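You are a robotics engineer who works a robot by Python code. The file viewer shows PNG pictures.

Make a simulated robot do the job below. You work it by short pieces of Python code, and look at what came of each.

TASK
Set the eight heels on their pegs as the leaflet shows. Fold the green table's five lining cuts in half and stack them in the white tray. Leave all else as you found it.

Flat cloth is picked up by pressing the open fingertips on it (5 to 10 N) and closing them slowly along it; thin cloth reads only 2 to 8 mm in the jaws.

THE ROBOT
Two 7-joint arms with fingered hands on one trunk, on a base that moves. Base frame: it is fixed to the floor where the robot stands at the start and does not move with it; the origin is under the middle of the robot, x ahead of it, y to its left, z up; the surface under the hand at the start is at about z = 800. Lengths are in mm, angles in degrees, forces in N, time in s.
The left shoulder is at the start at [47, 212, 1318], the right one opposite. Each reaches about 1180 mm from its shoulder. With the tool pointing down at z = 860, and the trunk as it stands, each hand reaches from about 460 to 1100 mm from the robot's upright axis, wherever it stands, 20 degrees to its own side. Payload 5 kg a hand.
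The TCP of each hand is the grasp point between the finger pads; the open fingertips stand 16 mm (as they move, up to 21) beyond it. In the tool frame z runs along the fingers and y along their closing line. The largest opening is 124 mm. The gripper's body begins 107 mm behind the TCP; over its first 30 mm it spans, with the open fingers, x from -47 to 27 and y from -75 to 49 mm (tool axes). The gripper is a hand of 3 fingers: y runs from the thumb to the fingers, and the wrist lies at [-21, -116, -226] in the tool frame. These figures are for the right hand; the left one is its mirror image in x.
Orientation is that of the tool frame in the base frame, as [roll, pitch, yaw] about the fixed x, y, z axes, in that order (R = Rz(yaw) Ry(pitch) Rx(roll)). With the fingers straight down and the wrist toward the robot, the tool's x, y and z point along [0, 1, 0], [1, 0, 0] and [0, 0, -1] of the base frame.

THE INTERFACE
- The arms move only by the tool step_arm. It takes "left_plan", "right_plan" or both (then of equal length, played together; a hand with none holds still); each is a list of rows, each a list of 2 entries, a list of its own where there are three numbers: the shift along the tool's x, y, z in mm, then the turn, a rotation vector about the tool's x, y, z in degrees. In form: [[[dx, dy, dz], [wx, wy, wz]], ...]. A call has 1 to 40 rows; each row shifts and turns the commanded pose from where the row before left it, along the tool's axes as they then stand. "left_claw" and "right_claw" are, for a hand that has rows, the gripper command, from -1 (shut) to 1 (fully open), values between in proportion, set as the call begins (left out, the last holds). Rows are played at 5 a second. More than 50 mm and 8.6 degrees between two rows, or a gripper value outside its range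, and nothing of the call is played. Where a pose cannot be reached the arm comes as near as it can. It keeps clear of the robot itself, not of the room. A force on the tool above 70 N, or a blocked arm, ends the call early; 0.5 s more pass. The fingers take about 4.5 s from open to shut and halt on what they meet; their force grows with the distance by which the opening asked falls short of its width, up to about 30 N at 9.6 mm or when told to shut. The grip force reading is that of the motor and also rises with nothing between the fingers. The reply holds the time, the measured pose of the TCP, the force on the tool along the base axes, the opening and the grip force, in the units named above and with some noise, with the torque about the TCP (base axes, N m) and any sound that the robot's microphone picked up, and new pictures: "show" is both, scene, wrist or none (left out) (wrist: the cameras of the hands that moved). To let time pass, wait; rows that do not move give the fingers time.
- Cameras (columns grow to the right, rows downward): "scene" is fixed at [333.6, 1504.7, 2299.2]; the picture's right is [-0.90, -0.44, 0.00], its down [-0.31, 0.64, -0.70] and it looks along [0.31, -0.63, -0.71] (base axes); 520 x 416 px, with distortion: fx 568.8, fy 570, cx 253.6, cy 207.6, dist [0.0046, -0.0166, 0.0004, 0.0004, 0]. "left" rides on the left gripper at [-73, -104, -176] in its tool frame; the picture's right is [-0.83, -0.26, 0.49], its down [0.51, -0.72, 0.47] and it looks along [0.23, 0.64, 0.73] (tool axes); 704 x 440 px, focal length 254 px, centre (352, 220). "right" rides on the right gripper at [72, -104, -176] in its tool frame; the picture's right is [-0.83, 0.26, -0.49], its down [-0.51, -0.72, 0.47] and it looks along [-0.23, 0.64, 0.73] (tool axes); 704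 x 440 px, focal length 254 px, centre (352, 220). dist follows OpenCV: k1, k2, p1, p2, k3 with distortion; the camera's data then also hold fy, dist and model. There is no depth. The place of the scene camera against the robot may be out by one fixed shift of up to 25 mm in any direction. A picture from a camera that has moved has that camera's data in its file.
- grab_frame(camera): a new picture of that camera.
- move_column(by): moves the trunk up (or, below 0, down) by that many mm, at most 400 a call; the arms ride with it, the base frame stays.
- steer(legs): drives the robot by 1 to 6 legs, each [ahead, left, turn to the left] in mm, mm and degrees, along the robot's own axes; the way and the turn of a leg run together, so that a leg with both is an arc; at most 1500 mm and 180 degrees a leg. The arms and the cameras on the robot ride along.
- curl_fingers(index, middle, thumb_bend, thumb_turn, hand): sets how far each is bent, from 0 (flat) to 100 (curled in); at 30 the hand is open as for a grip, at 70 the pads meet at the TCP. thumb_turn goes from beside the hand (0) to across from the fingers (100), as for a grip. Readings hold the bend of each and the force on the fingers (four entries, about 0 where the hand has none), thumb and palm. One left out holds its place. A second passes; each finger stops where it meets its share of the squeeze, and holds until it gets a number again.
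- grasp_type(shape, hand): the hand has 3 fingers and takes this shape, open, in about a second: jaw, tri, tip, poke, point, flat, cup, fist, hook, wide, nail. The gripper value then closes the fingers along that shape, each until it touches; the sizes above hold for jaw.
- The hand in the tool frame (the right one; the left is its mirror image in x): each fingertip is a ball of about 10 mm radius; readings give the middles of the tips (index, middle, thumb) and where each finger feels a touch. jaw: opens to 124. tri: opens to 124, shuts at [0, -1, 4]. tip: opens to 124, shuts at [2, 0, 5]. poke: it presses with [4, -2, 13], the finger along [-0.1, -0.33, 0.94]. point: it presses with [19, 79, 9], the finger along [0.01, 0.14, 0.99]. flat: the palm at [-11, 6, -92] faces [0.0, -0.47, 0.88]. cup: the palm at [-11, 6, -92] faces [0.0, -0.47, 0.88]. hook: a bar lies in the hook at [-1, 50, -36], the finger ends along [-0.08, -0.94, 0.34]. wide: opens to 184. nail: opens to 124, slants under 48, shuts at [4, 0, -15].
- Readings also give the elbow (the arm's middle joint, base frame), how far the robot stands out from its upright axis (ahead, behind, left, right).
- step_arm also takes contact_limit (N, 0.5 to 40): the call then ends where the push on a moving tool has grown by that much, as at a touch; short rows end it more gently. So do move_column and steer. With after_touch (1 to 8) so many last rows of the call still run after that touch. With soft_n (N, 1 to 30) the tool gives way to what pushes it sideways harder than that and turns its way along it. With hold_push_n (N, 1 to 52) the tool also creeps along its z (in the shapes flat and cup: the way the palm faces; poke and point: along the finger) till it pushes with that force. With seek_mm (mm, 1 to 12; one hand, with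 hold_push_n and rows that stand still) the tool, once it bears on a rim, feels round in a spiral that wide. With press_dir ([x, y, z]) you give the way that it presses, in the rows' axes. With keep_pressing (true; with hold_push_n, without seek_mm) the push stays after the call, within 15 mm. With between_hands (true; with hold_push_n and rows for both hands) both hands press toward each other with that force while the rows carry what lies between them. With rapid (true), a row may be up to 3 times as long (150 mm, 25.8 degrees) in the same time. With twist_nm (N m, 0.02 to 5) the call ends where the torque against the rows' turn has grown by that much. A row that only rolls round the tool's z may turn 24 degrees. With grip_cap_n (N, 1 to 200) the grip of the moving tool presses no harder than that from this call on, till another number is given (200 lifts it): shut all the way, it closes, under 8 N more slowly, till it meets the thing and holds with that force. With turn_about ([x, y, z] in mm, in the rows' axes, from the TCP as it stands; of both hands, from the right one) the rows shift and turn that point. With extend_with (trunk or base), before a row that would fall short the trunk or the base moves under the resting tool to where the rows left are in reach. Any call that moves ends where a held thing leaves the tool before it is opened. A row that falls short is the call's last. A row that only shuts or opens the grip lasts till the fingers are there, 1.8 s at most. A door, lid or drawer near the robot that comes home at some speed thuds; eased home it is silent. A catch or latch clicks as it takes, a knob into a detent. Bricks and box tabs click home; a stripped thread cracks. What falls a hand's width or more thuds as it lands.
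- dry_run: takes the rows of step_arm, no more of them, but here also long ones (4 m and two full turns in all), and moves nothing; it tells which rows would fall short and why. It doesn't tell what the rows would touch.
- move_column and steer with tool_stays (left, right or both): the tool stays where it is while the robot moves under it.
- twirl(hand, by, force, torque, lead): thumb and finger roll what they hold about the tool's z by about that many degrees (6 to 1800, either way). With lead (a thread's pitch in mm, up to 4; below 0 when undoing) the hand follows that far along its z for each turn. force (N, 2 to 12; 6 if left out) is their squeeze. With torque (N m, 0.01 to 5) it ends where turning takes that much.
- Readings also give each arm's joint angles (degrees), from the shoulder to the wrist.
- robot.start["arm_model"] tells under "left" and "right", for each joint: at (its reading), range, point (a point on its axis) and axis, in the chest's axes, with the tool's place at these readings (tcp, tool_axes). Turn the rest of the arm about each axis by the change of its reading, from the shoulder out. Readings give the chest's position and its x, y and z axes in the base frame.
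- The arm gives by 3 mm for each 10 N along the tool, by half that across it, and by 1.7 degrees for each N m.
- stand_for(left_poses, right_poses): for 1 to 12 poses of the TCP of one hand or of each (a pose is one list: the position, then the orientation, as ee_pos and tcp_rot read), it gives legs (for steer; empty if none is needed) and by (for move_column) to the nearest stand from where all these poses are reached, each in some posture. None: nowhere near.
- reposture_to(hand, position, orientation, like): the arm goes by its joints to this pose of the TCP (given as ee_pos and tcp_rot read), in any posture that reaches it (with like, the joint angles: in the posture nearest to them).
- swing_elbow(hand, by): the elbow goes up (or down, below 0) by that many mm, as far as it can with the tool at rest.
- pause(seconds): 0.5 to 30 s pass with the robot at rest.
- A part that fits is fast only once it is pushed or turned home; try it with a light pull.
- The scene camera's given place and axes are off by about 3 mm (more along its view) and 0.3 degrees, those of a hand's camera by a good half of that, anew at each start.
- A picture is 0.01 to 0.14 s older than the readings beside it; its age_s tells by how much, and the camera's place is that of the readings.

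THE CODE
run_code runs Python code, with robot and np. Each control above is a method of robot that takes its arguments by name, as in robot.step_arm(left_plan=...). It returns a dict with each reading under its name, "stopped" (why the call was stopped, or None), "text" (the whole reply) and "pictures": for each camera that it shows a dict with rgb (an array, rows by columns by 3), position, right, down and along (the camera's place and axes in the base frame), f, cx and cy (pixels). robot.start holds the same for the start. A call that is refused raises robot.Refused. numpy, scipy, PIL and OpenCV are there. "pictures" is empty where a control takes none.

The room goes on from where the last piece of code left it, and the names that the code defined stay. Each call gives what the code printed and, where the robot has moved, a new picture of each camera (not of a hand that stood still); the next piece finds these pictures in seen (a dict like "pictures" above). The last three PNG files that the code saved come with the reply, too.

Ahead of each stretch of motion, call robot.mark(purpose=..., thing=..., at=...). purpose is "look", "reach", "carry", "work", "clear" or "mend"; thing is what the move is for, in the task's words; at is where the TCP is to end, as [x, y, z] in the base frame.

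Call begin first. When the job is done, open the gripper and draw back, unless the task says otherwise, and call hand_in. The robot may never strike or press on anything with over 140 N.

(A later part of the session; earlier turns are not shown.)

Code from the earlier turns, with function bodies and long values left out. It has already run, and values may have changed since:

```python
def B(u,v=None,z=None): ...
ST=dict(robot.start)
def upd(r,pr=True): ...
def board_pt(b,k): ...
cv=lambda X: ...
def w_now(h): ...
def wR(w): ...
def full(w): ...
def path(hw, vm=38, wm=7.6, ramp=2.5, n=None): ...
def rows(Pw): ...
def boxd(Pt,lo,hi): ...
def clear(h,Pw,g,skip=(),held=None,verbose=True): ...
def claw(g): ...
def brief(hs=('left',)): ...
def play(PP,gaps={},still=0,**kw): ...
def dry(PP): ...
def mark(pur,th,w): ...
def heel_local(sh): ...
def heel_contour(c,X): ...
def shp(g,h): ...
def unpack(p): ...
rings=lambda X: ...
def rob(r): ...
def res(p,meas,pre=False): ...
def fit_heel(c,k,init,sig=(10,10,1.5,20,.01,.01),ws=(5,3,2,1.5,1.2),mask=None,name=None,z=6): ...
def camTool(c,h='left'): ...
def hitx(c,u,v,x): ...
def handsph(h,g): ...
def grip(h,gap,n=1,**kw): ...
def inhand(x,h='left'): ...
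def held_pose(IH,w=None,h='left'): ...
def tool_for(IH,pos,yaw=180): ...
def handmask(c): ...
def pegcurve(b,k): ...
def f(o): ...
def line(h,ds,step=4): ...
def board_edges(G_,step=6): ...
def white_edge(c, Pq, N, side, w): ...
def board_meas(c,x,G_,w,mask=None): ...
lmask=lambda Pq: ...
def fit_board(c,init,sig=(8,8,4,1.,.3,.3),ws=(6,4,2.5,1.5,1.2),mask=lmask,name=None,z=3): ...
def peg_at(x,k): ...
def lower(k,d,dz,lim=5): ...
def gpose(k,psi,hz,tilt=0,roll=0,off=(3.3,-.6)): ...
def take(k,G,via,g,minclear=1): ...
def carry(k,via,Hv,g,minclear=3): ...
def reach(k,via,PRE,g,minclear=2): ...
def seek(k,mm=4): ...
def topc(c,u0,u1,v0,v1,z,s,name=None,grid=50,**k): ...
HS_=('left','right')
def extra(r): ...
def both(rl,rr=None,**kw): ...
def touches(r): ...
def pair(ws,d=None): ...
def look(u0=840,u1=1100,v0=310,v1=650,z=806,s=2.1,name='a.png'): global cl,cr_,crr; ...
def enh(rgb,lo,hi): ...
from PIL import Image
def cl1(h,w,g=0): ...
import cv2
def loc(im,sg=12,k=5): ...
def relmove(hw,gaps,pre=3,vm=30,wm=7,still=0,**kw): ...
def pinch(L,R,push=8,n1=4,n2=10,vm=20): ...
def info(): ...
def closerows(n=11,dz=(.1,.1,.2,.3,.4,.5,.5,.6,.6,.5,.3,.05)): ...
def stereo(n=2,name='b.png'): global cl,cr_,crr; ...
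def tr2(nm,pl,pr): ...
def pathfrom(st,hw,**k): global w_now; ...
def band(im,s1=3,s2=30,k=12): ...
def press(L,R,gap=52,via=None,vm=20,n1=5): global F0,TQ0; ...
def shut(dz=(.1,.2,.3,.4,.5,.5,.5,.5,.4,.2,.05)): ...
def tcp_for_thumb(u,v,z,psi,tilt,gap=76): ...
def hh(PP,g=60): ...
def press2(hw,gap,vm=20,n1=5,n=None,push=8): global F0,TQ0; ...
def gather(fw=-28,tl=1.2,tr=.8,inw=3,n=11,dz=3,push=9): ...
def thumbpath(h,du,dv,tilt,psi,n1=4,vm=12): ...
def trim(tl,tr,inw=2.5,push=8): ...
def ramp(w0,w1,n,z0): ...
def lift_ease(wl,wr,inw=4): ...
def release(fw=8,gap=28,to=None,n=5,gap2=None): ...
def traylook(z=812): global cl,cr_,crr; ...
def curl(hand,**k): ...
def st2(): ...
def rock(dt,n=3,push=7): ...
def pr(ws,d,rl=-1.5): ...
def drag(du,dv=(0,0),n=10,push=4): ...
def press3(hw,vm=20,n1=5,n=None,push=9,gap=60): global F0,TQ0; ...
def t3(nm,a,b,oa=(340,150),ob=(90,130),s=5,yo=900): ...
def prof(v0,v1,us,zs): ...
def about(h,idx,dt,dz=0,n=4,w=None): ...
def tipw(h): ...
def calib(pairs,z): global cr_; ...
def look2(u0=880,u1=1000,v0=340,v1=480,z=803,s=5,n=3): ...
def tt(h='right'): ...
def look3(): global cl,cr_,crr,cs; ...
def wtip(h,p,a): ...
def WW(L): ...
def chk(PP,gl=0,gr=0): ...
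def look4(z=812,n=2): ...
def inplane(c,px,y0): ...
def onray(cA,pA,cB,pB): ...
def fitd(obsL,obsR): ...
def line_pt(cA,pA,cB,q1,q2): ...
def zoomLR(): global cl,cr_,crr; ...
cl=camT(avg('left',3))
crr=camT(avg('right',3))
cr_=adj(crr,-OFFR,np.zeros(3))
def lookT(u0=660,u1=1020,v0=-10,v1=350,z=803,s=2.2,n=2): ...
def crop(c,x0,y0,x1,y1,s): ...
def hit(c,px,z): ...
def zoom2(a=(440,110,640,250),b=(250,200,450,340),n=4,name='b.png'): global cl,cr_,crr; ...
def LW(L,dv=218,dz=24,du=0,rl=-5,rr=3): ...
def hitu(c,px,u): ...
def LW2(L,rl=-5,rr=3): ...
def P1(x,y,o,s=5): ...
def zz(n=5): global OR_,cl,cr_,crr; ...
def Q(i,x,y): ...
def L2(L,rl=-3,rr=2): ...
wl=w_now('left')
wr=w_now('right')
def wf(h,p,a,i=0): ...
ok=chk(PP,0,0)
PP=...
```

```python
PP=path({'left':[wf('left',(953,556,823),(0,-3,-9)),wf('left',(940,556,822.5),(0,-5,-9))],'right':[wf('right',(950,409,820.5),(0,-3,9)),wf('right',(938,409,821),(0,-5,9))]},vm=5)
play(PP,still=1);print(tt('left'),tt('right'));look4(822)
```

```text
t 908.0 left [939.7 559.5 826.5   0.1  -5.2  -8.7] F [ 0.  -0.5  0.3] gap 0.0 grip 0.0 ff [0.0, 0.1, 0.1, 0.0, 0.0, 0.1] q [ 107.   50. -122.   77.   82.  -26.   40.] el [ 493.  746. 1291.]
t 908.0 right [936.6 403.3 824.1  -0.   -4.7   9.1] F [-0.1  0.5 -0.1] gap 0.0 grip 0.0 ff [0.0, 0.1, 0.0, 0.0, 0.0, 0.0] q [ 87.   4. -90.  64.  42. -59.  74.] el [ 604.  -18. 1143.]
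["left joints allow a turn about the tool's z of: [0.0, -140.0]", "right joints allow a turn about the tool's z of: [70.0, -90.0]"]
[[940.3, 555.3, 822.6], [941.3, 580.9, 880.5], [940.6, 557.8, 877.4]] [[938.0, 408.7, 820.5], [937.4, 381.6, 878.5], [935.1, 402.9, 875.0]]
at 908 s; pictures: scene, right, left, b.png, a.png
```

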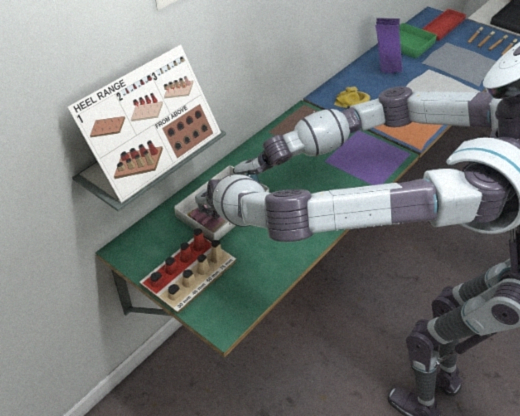

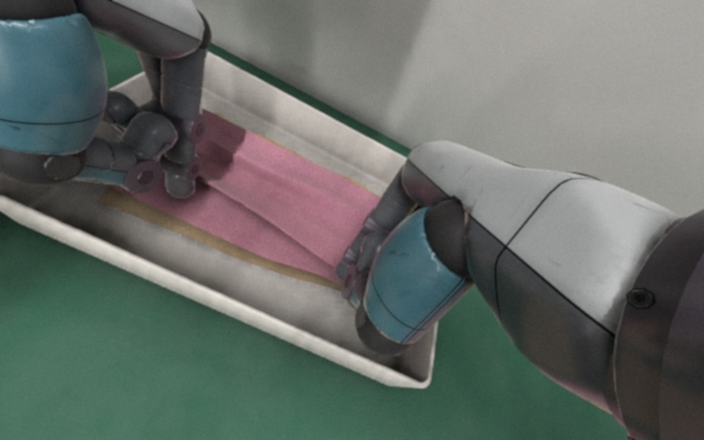

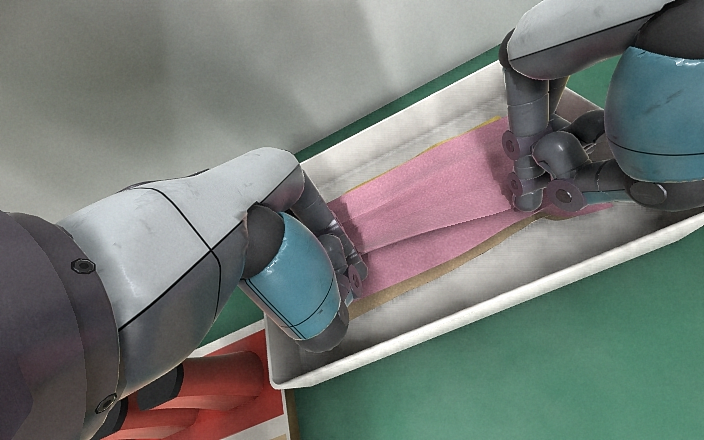

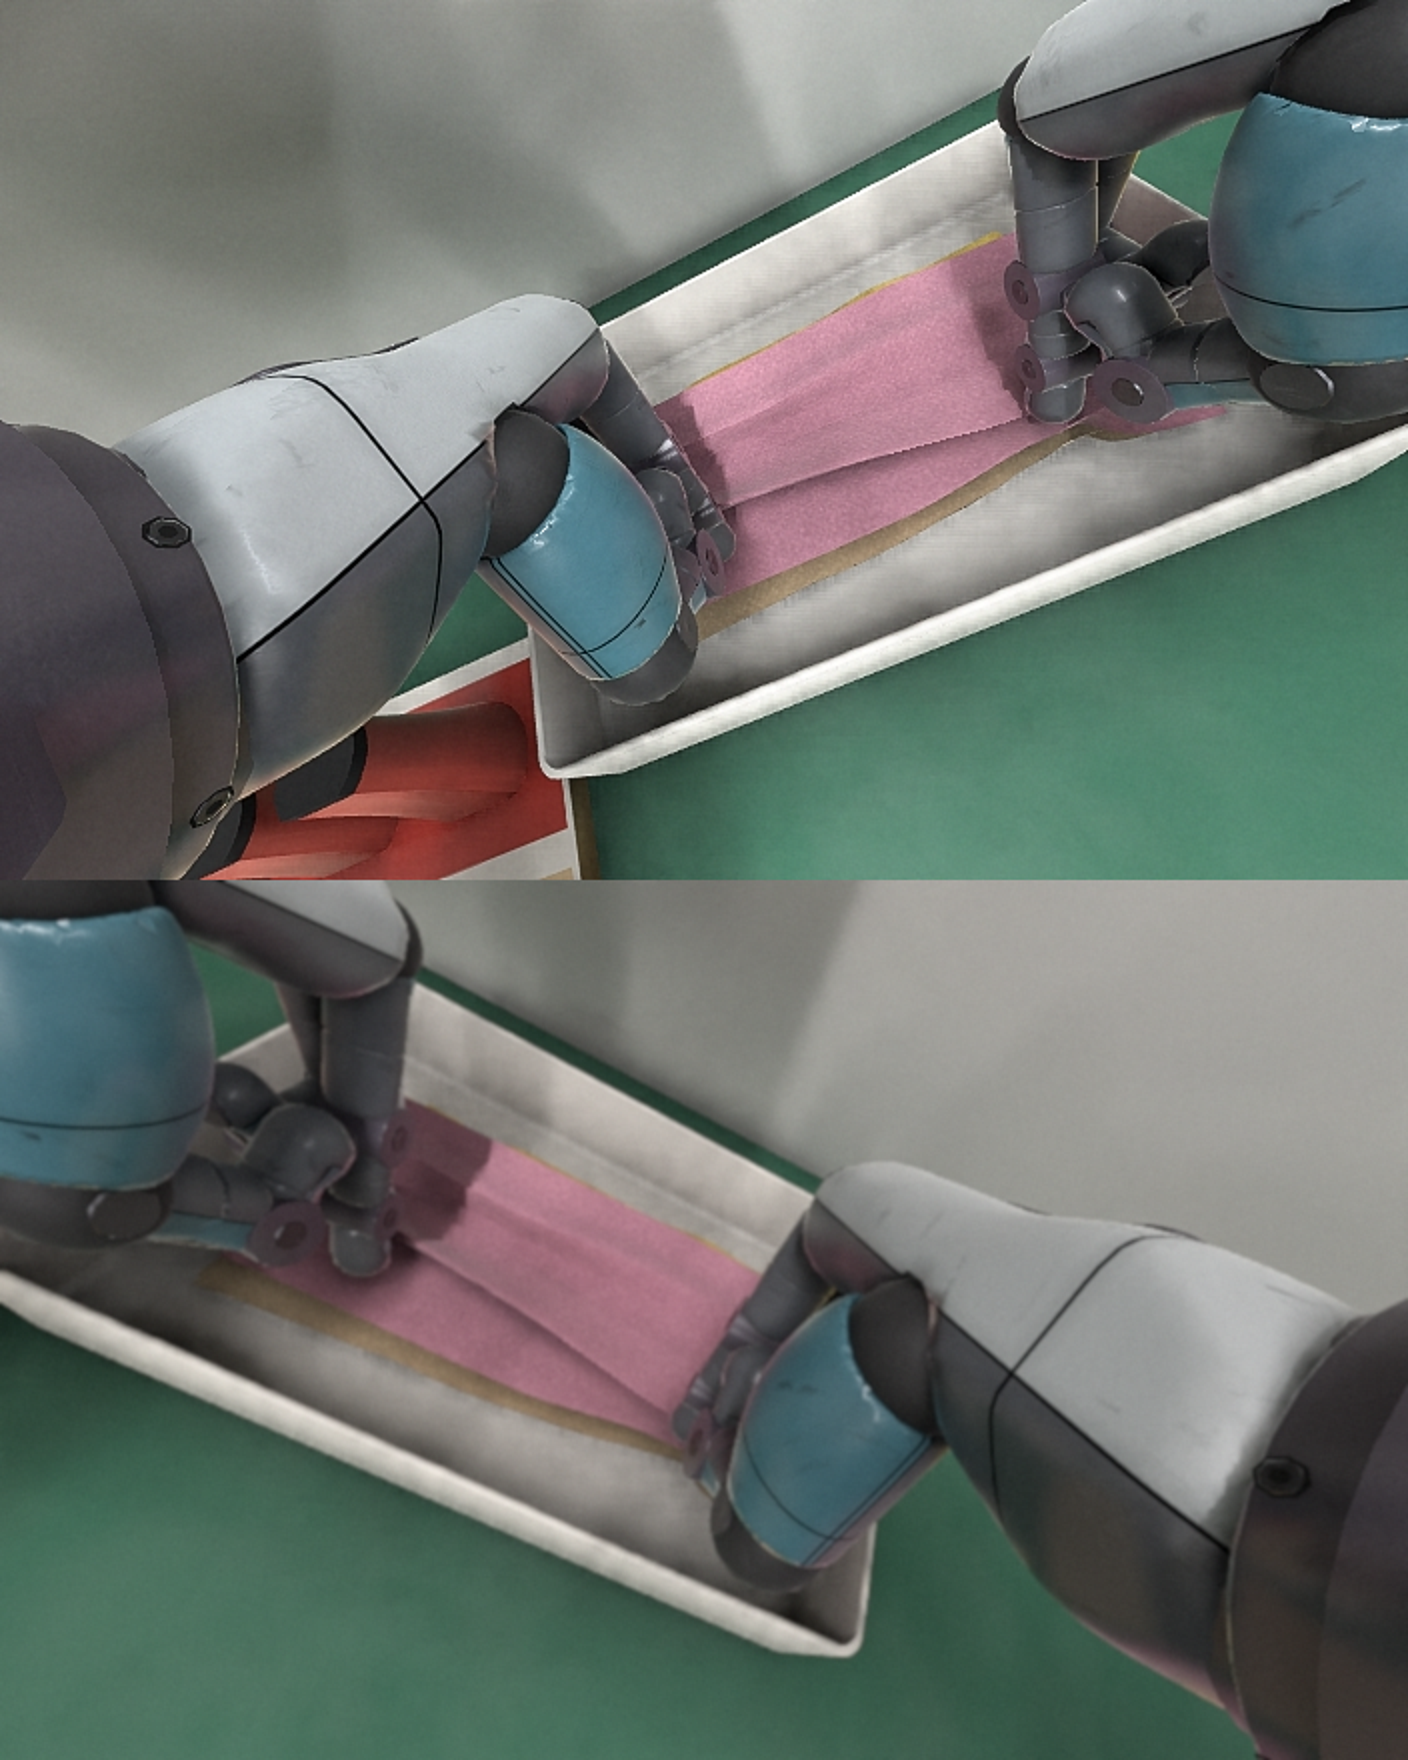

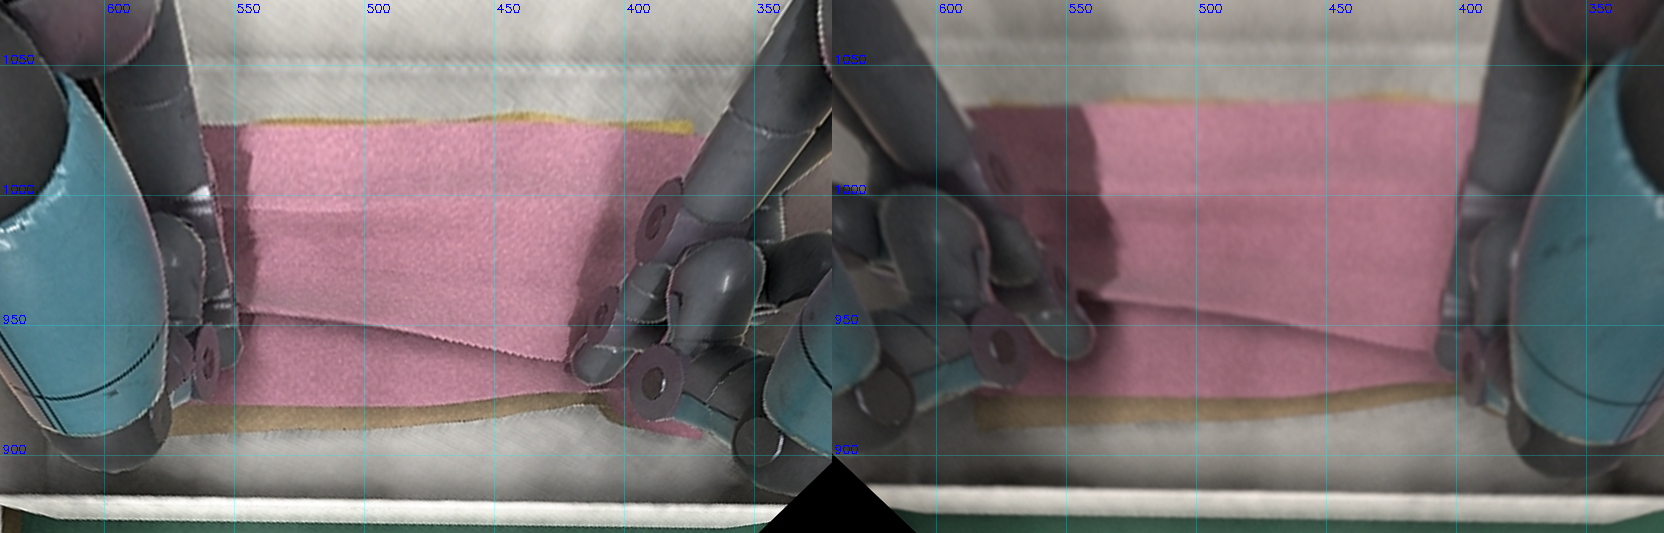

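```python
stereo(10,'b.png')
A=topc(cl,900,1040,370,580,822,6);Bq=topc(cr_,900,1040,370,580,822,6)
def enh2(A):
    g=A.astype(float).mean(2);b=cv2.GaussianBlur(g,(0,0),25);x=cv2.GaussianBlur(g,(0,0),2.0)-b
    return np.clip(128+x*9,0,255).astype(np.uint8)
Image.fromarray(np.vstack([enh2(A),enh2(Bq)])).save('a.png')
Image.fromarray(np.vstack([crop(cl,330,100,640,320,4),crop(crr,90,90,400,310,4)])).save('b.png')
```

```text
at 908 s; pictures: a.png, b.png
```

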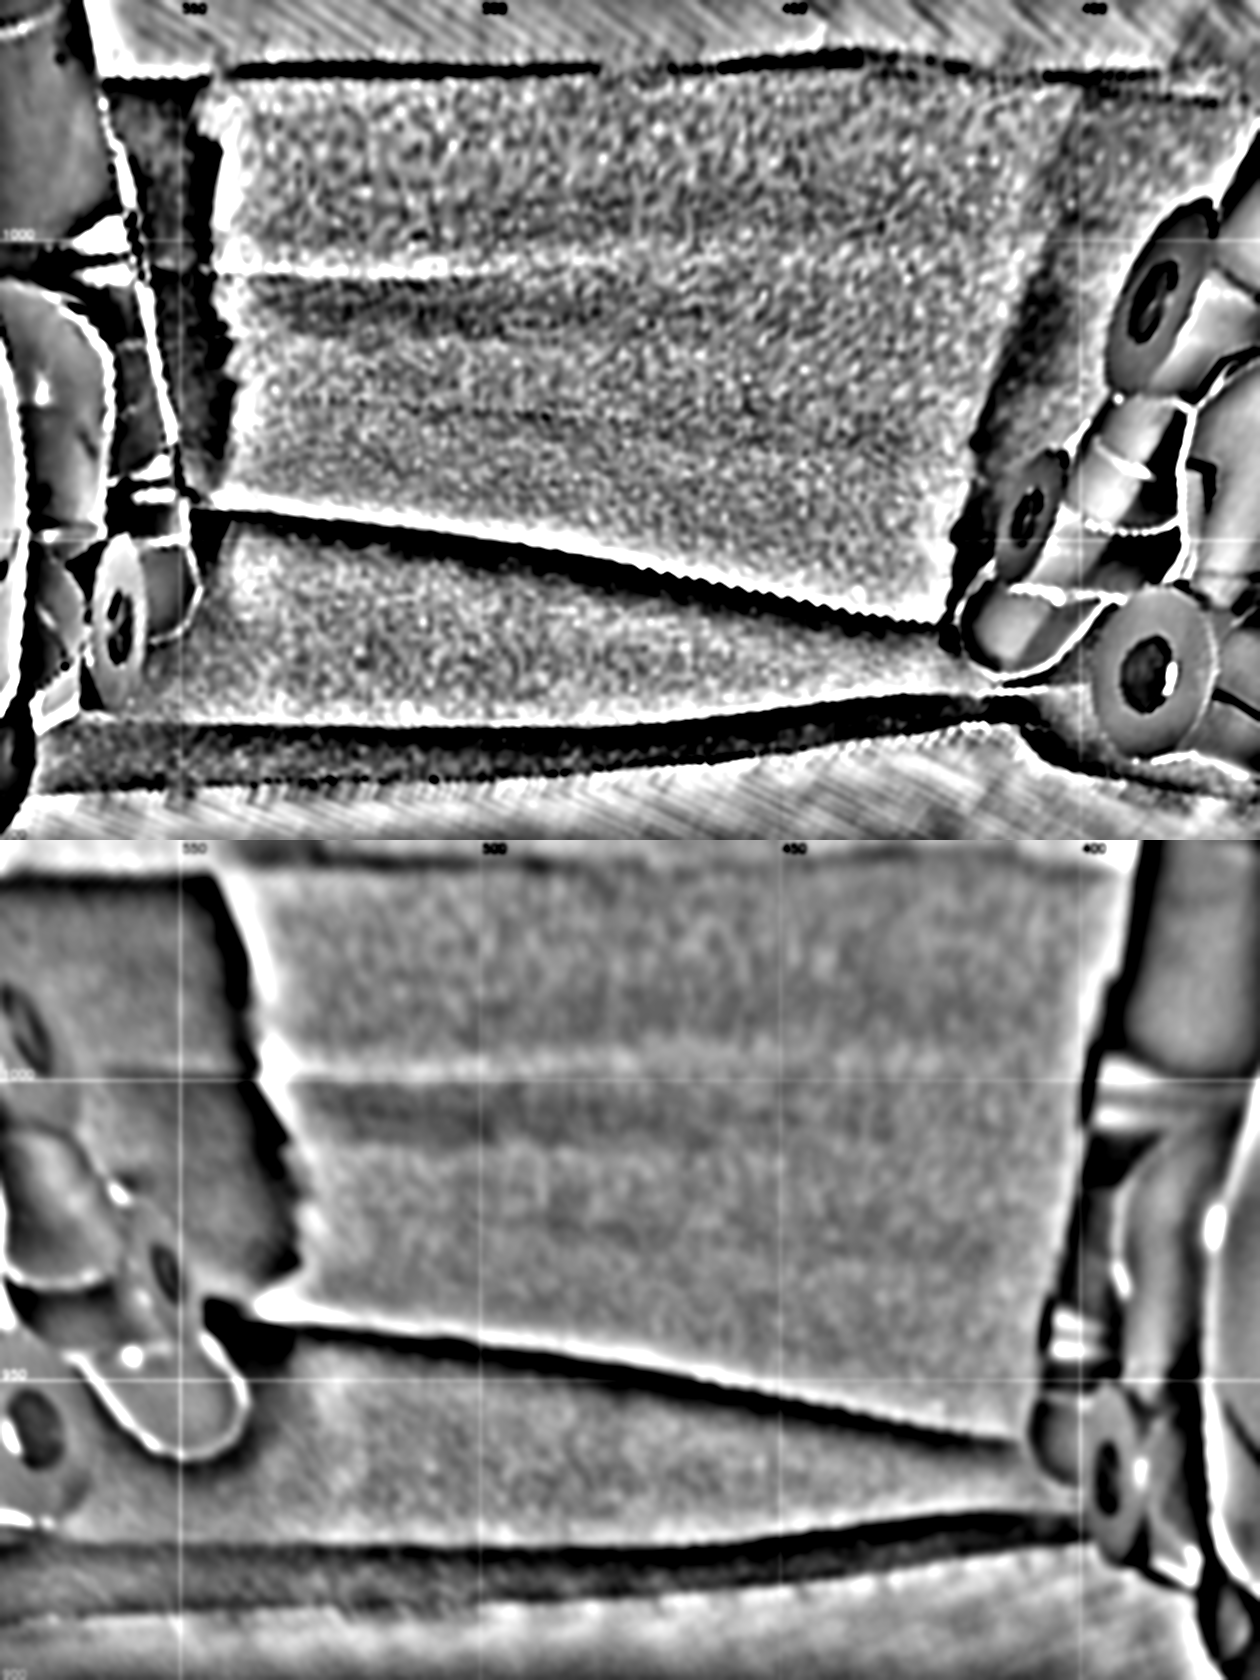

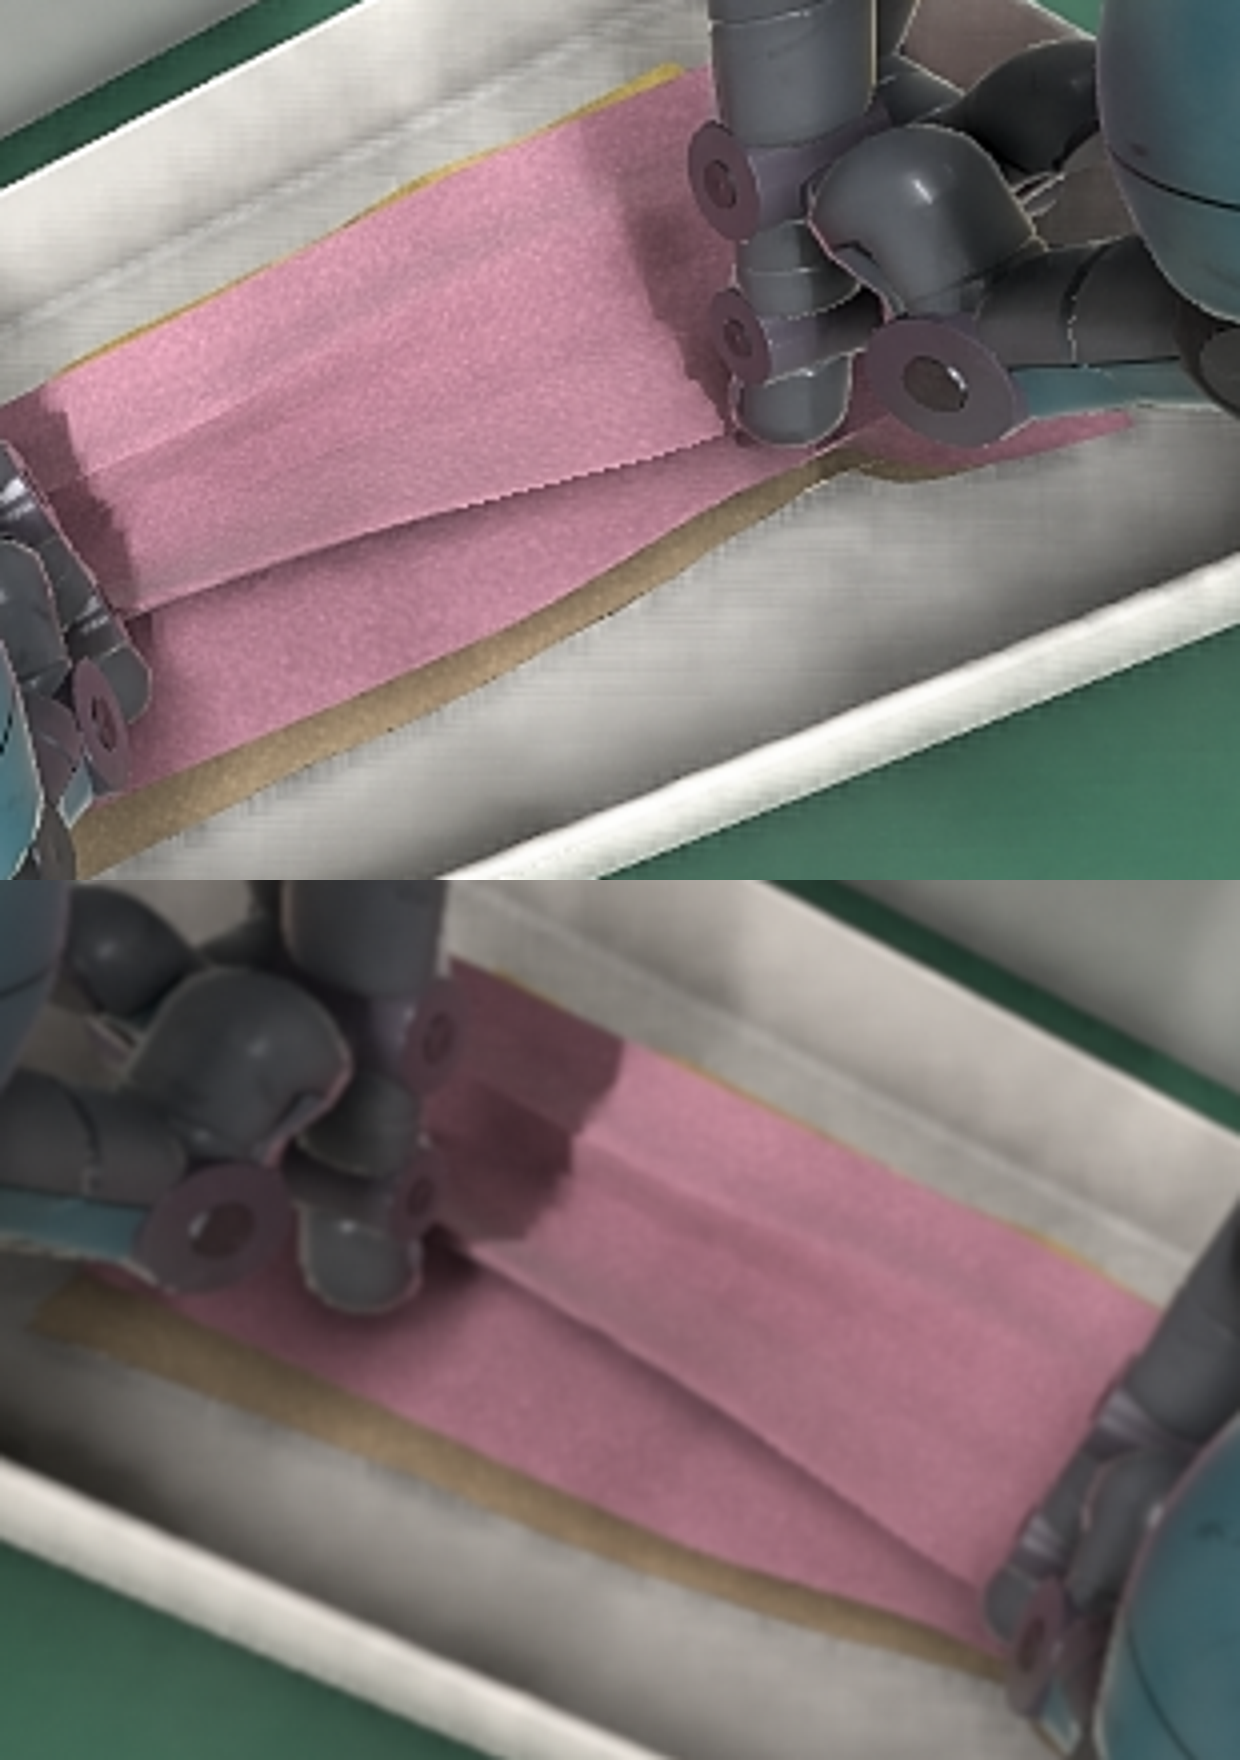

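```python
PP=path({'left':[wf('left',(940,557,838),(0,-3,-9)),wf('left',(958,560,843),(0,-1,-8)),wf('left',(971,563,834),(0,0,-8)),wf('left',(970,563,821.5),(0,0,-8))]},vm=8)
play(PP)
PP=path({'left':[wf('left',(956,563,820.5),(0,-2,-8)),wf('left',(940,563,819.5),(0,-5,-8)),wf('left',(930,563,819.5),(0,-7,-8))],'right':[wf('right',(934,409,820.5),(0,-5.5,9)),wf('right',(928,409,821),(0,-6.5,9)),wf('right',(923,409,822),(0,-8,9))]},vm=5)
play(PP,still=1);print(tt('left'),tt('right'))
def peek(u0=890,u1=1045,v0=340,v1=620,z=822,s=4.5,n=8):
    stereo(n,'b.png')
    A=topc(cl,u0,u1,v0,v1,z,s);Bq=topc(cr_,u0,u1,v0,v1,z,s)
    Image.fromarray(np.vstack([enh(A,60,210),enh(Bq,60,210)])).save('a.png')
peek()
```

```text
t 910.6 left [969.6 567.2 825.3  -0.1   0.2  -8.2] F [ 0.3 -0.2  0.1] gap 0.0 grip 0.1 ff [0.1, 0.0, 0.0, 0.0, 0.1, 0.0] q [ 106.   49. -122.   74.   75.  -21.   45.] el [ 499.  739. 1283.]
["left joints allow a turn about the tool's z of: [0.0, -130.0]"]
t 913.0 left [929.1 567.  823.3   0.2  -7.   -8. ] F [ 0.5 -0.3  0. ] gap 0.0 grip 0.0 ff [0.0, 0.0, 0.0, 0.1, 0.0, 0.1] q [ 107.   50. -123.   77.   84.  -27.   38.] el [ 490.  749. 1294.]
t 913.0 right [921.6 403.6 825.3   0.1  -8.3   9.1] F [0.5 0.3 0.1] gap 0.0 grip 0.1 ff [0.1, 0.0, 0.0, 0.0, 0.0, 0.0] q [ 87.   4. -89.  64.  46. -61.  72.] el [ 603.  -21. 1143.]
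["left joints allow a turn about the tool's z of: [0.0, -140.0]", "right joints allow a turn about the tool's z of: [70.0, -90.0]"]
[[929.6, 562.9, 819.3], [932.4, 587.7, 877.4], [931.6, 564.7, 874.1]] [[922.6, 409.0, 821.6], [926.0, 381.9, 879.5], [923.3, 403.2, 876.2]]
at 913 s; pictures: scene, right, left, b.png, a.png
```

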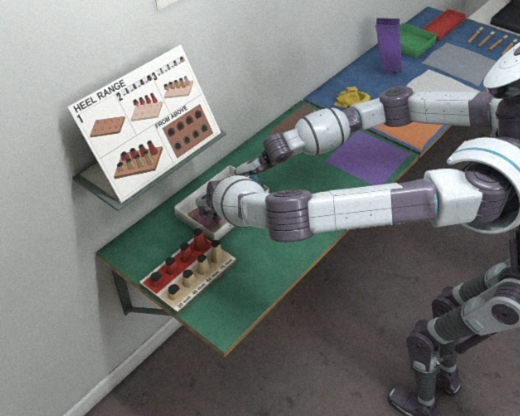

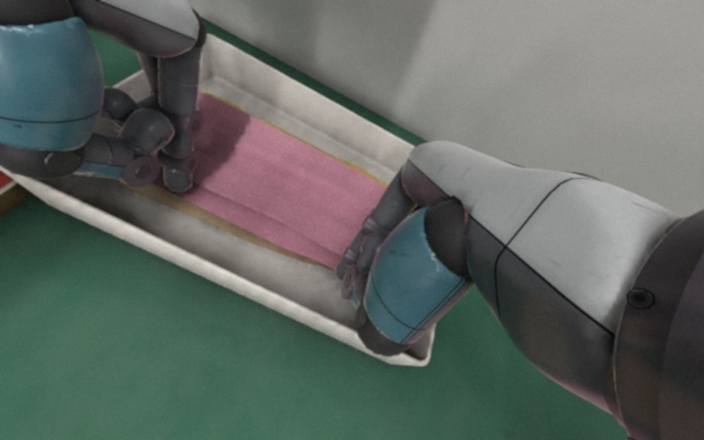

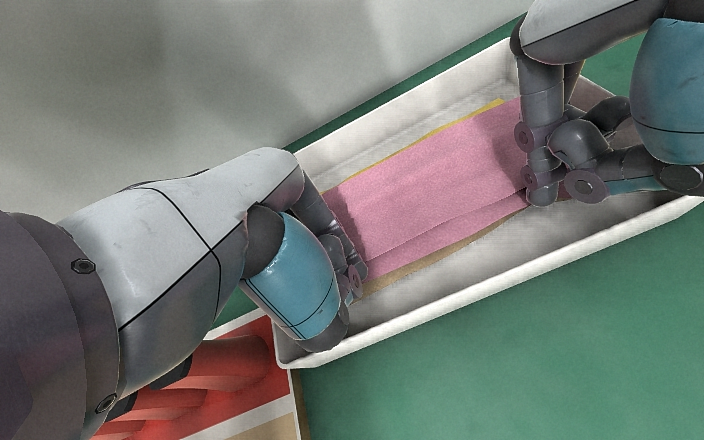

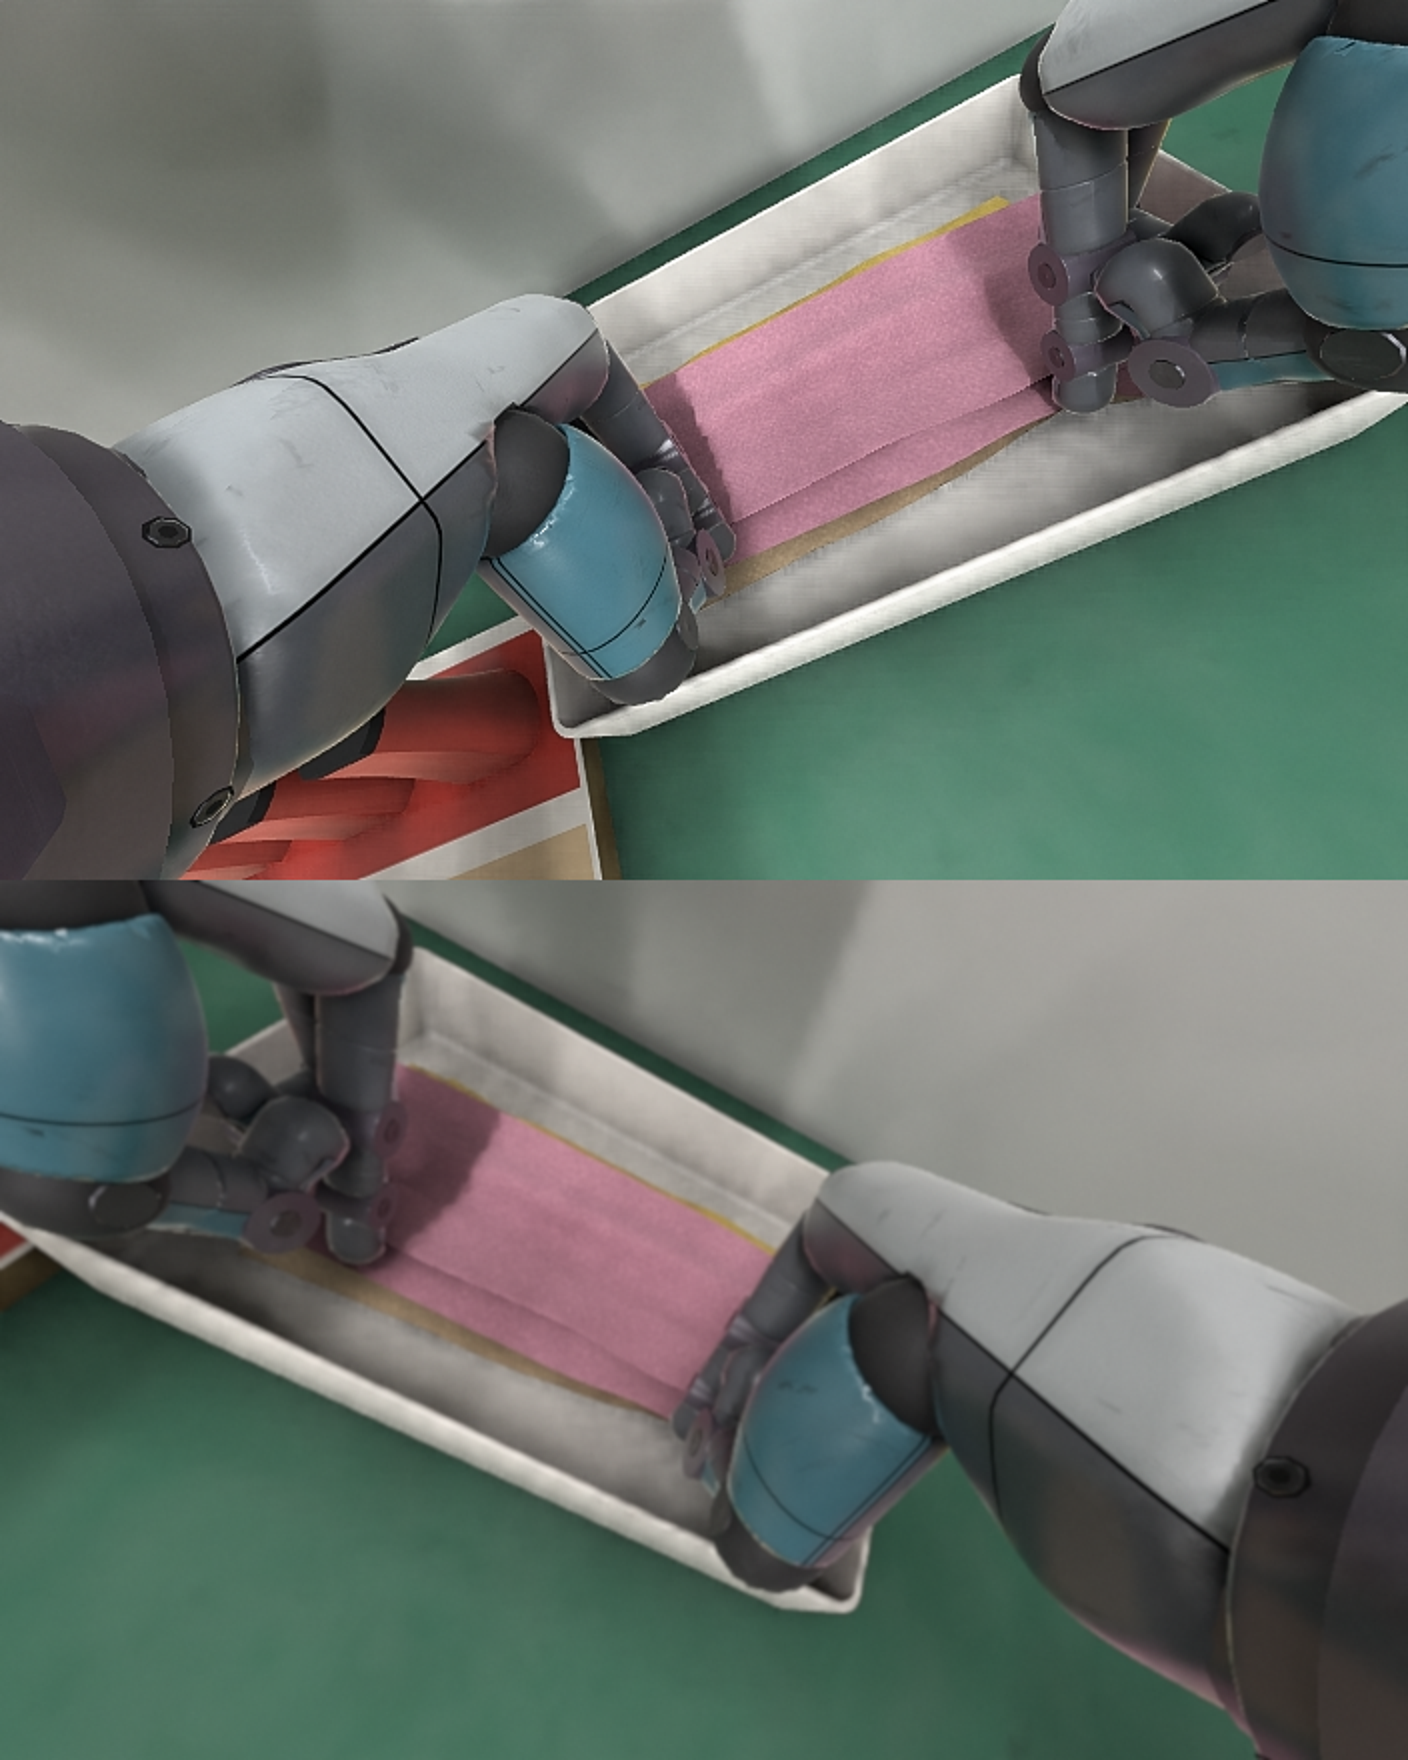

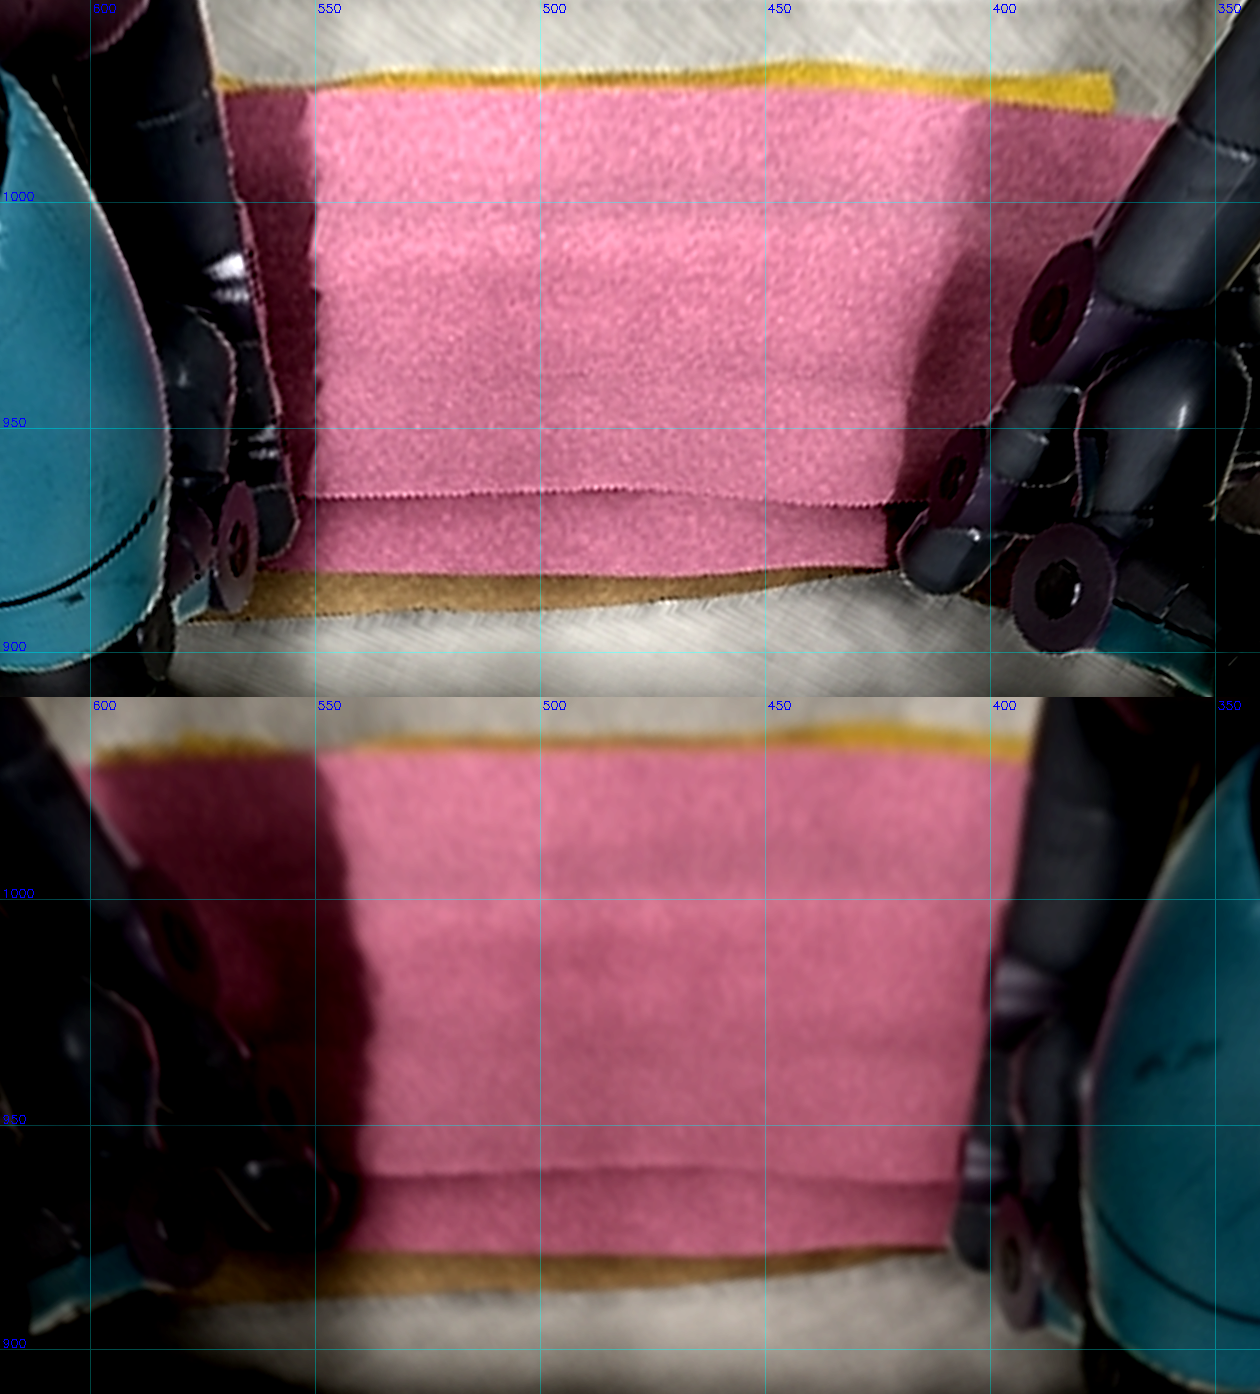

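```python
robot.mark(purpose='clear',thing='pink lining cut',at=B(975,600,900).tolist())
PP=path({'left':[wf('left',(931,564,845),(0,-6,-8)),[975,600,895,0,-2,-4]],'right':[wf('right',(925,408,846),(0,-6,8)),[985,352,895,0,-2,3]]},vm=14)
ok=chk(PP)
play(PP,still=1)
peek(890,1050,335,625,820,4.6,10)
Image.fromarray(np.vstack([crop(cl,330,130,704,420,3),crop(crr,0,110,374,400,3)])).save('b.png')
```

```text
every row is in reach
left fingertips at the last pose, as now bent (base frame): [[1094.0, 334.0, 891.0], [1096.0, 355.0, 951.0], [1090.0, 334.0, 946.0]]
right fingertips at the last pose, as now bent (base frame): [[1044.0, 101.0, 892.0], [1036.0, 81.0, 952.0], [1040.0, 102.0, 946.0]]
left 12 rows; ik err 0.0; q [ 112.   51. -122.   75.   81.  -30.   37.] hand-table 4@0; hand-tray 17@0;
right 12 rows; ik err 0.0; q [ 93.   6. -89.  64.  45. -64.  69.] hand-table 6@0; hand-tray 11@0;
hh (np.float64(50.6), 3) min 11.0
t 916.0 left [974.8 599.3 894.9  -0.2  -2.5  -4. ] F [ 0.  -0.5  0.1] gap 0.0 grip 0.0 ff [0.0, 0.0, 0.0, 0.0, 0.1, 0.0] q [ 112.   51. -122.   75.   82.  -30.   36.] el [ 489.  751. 1320.]
t 916.0 right [985.1 351.8 895.6  -0.   -2.    2.9] F [-0.2 -0.  -0.1] gap 0.0 grip 0.1 ff [0.0, 0.0, 0.1, 0.0, 0.1, 0.1] q [ 93.   6. -89.  64.  45. -64.  69.] el [ 619.  -35. 1190.]
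["left joints allow a turn about the tool's z of: [0.0, -130.0]", "right joints allow a turn about the tool's z of: [70.0, -90.0]"]
at 916 s; pictures: scene, right, left, a.png, b.png
```

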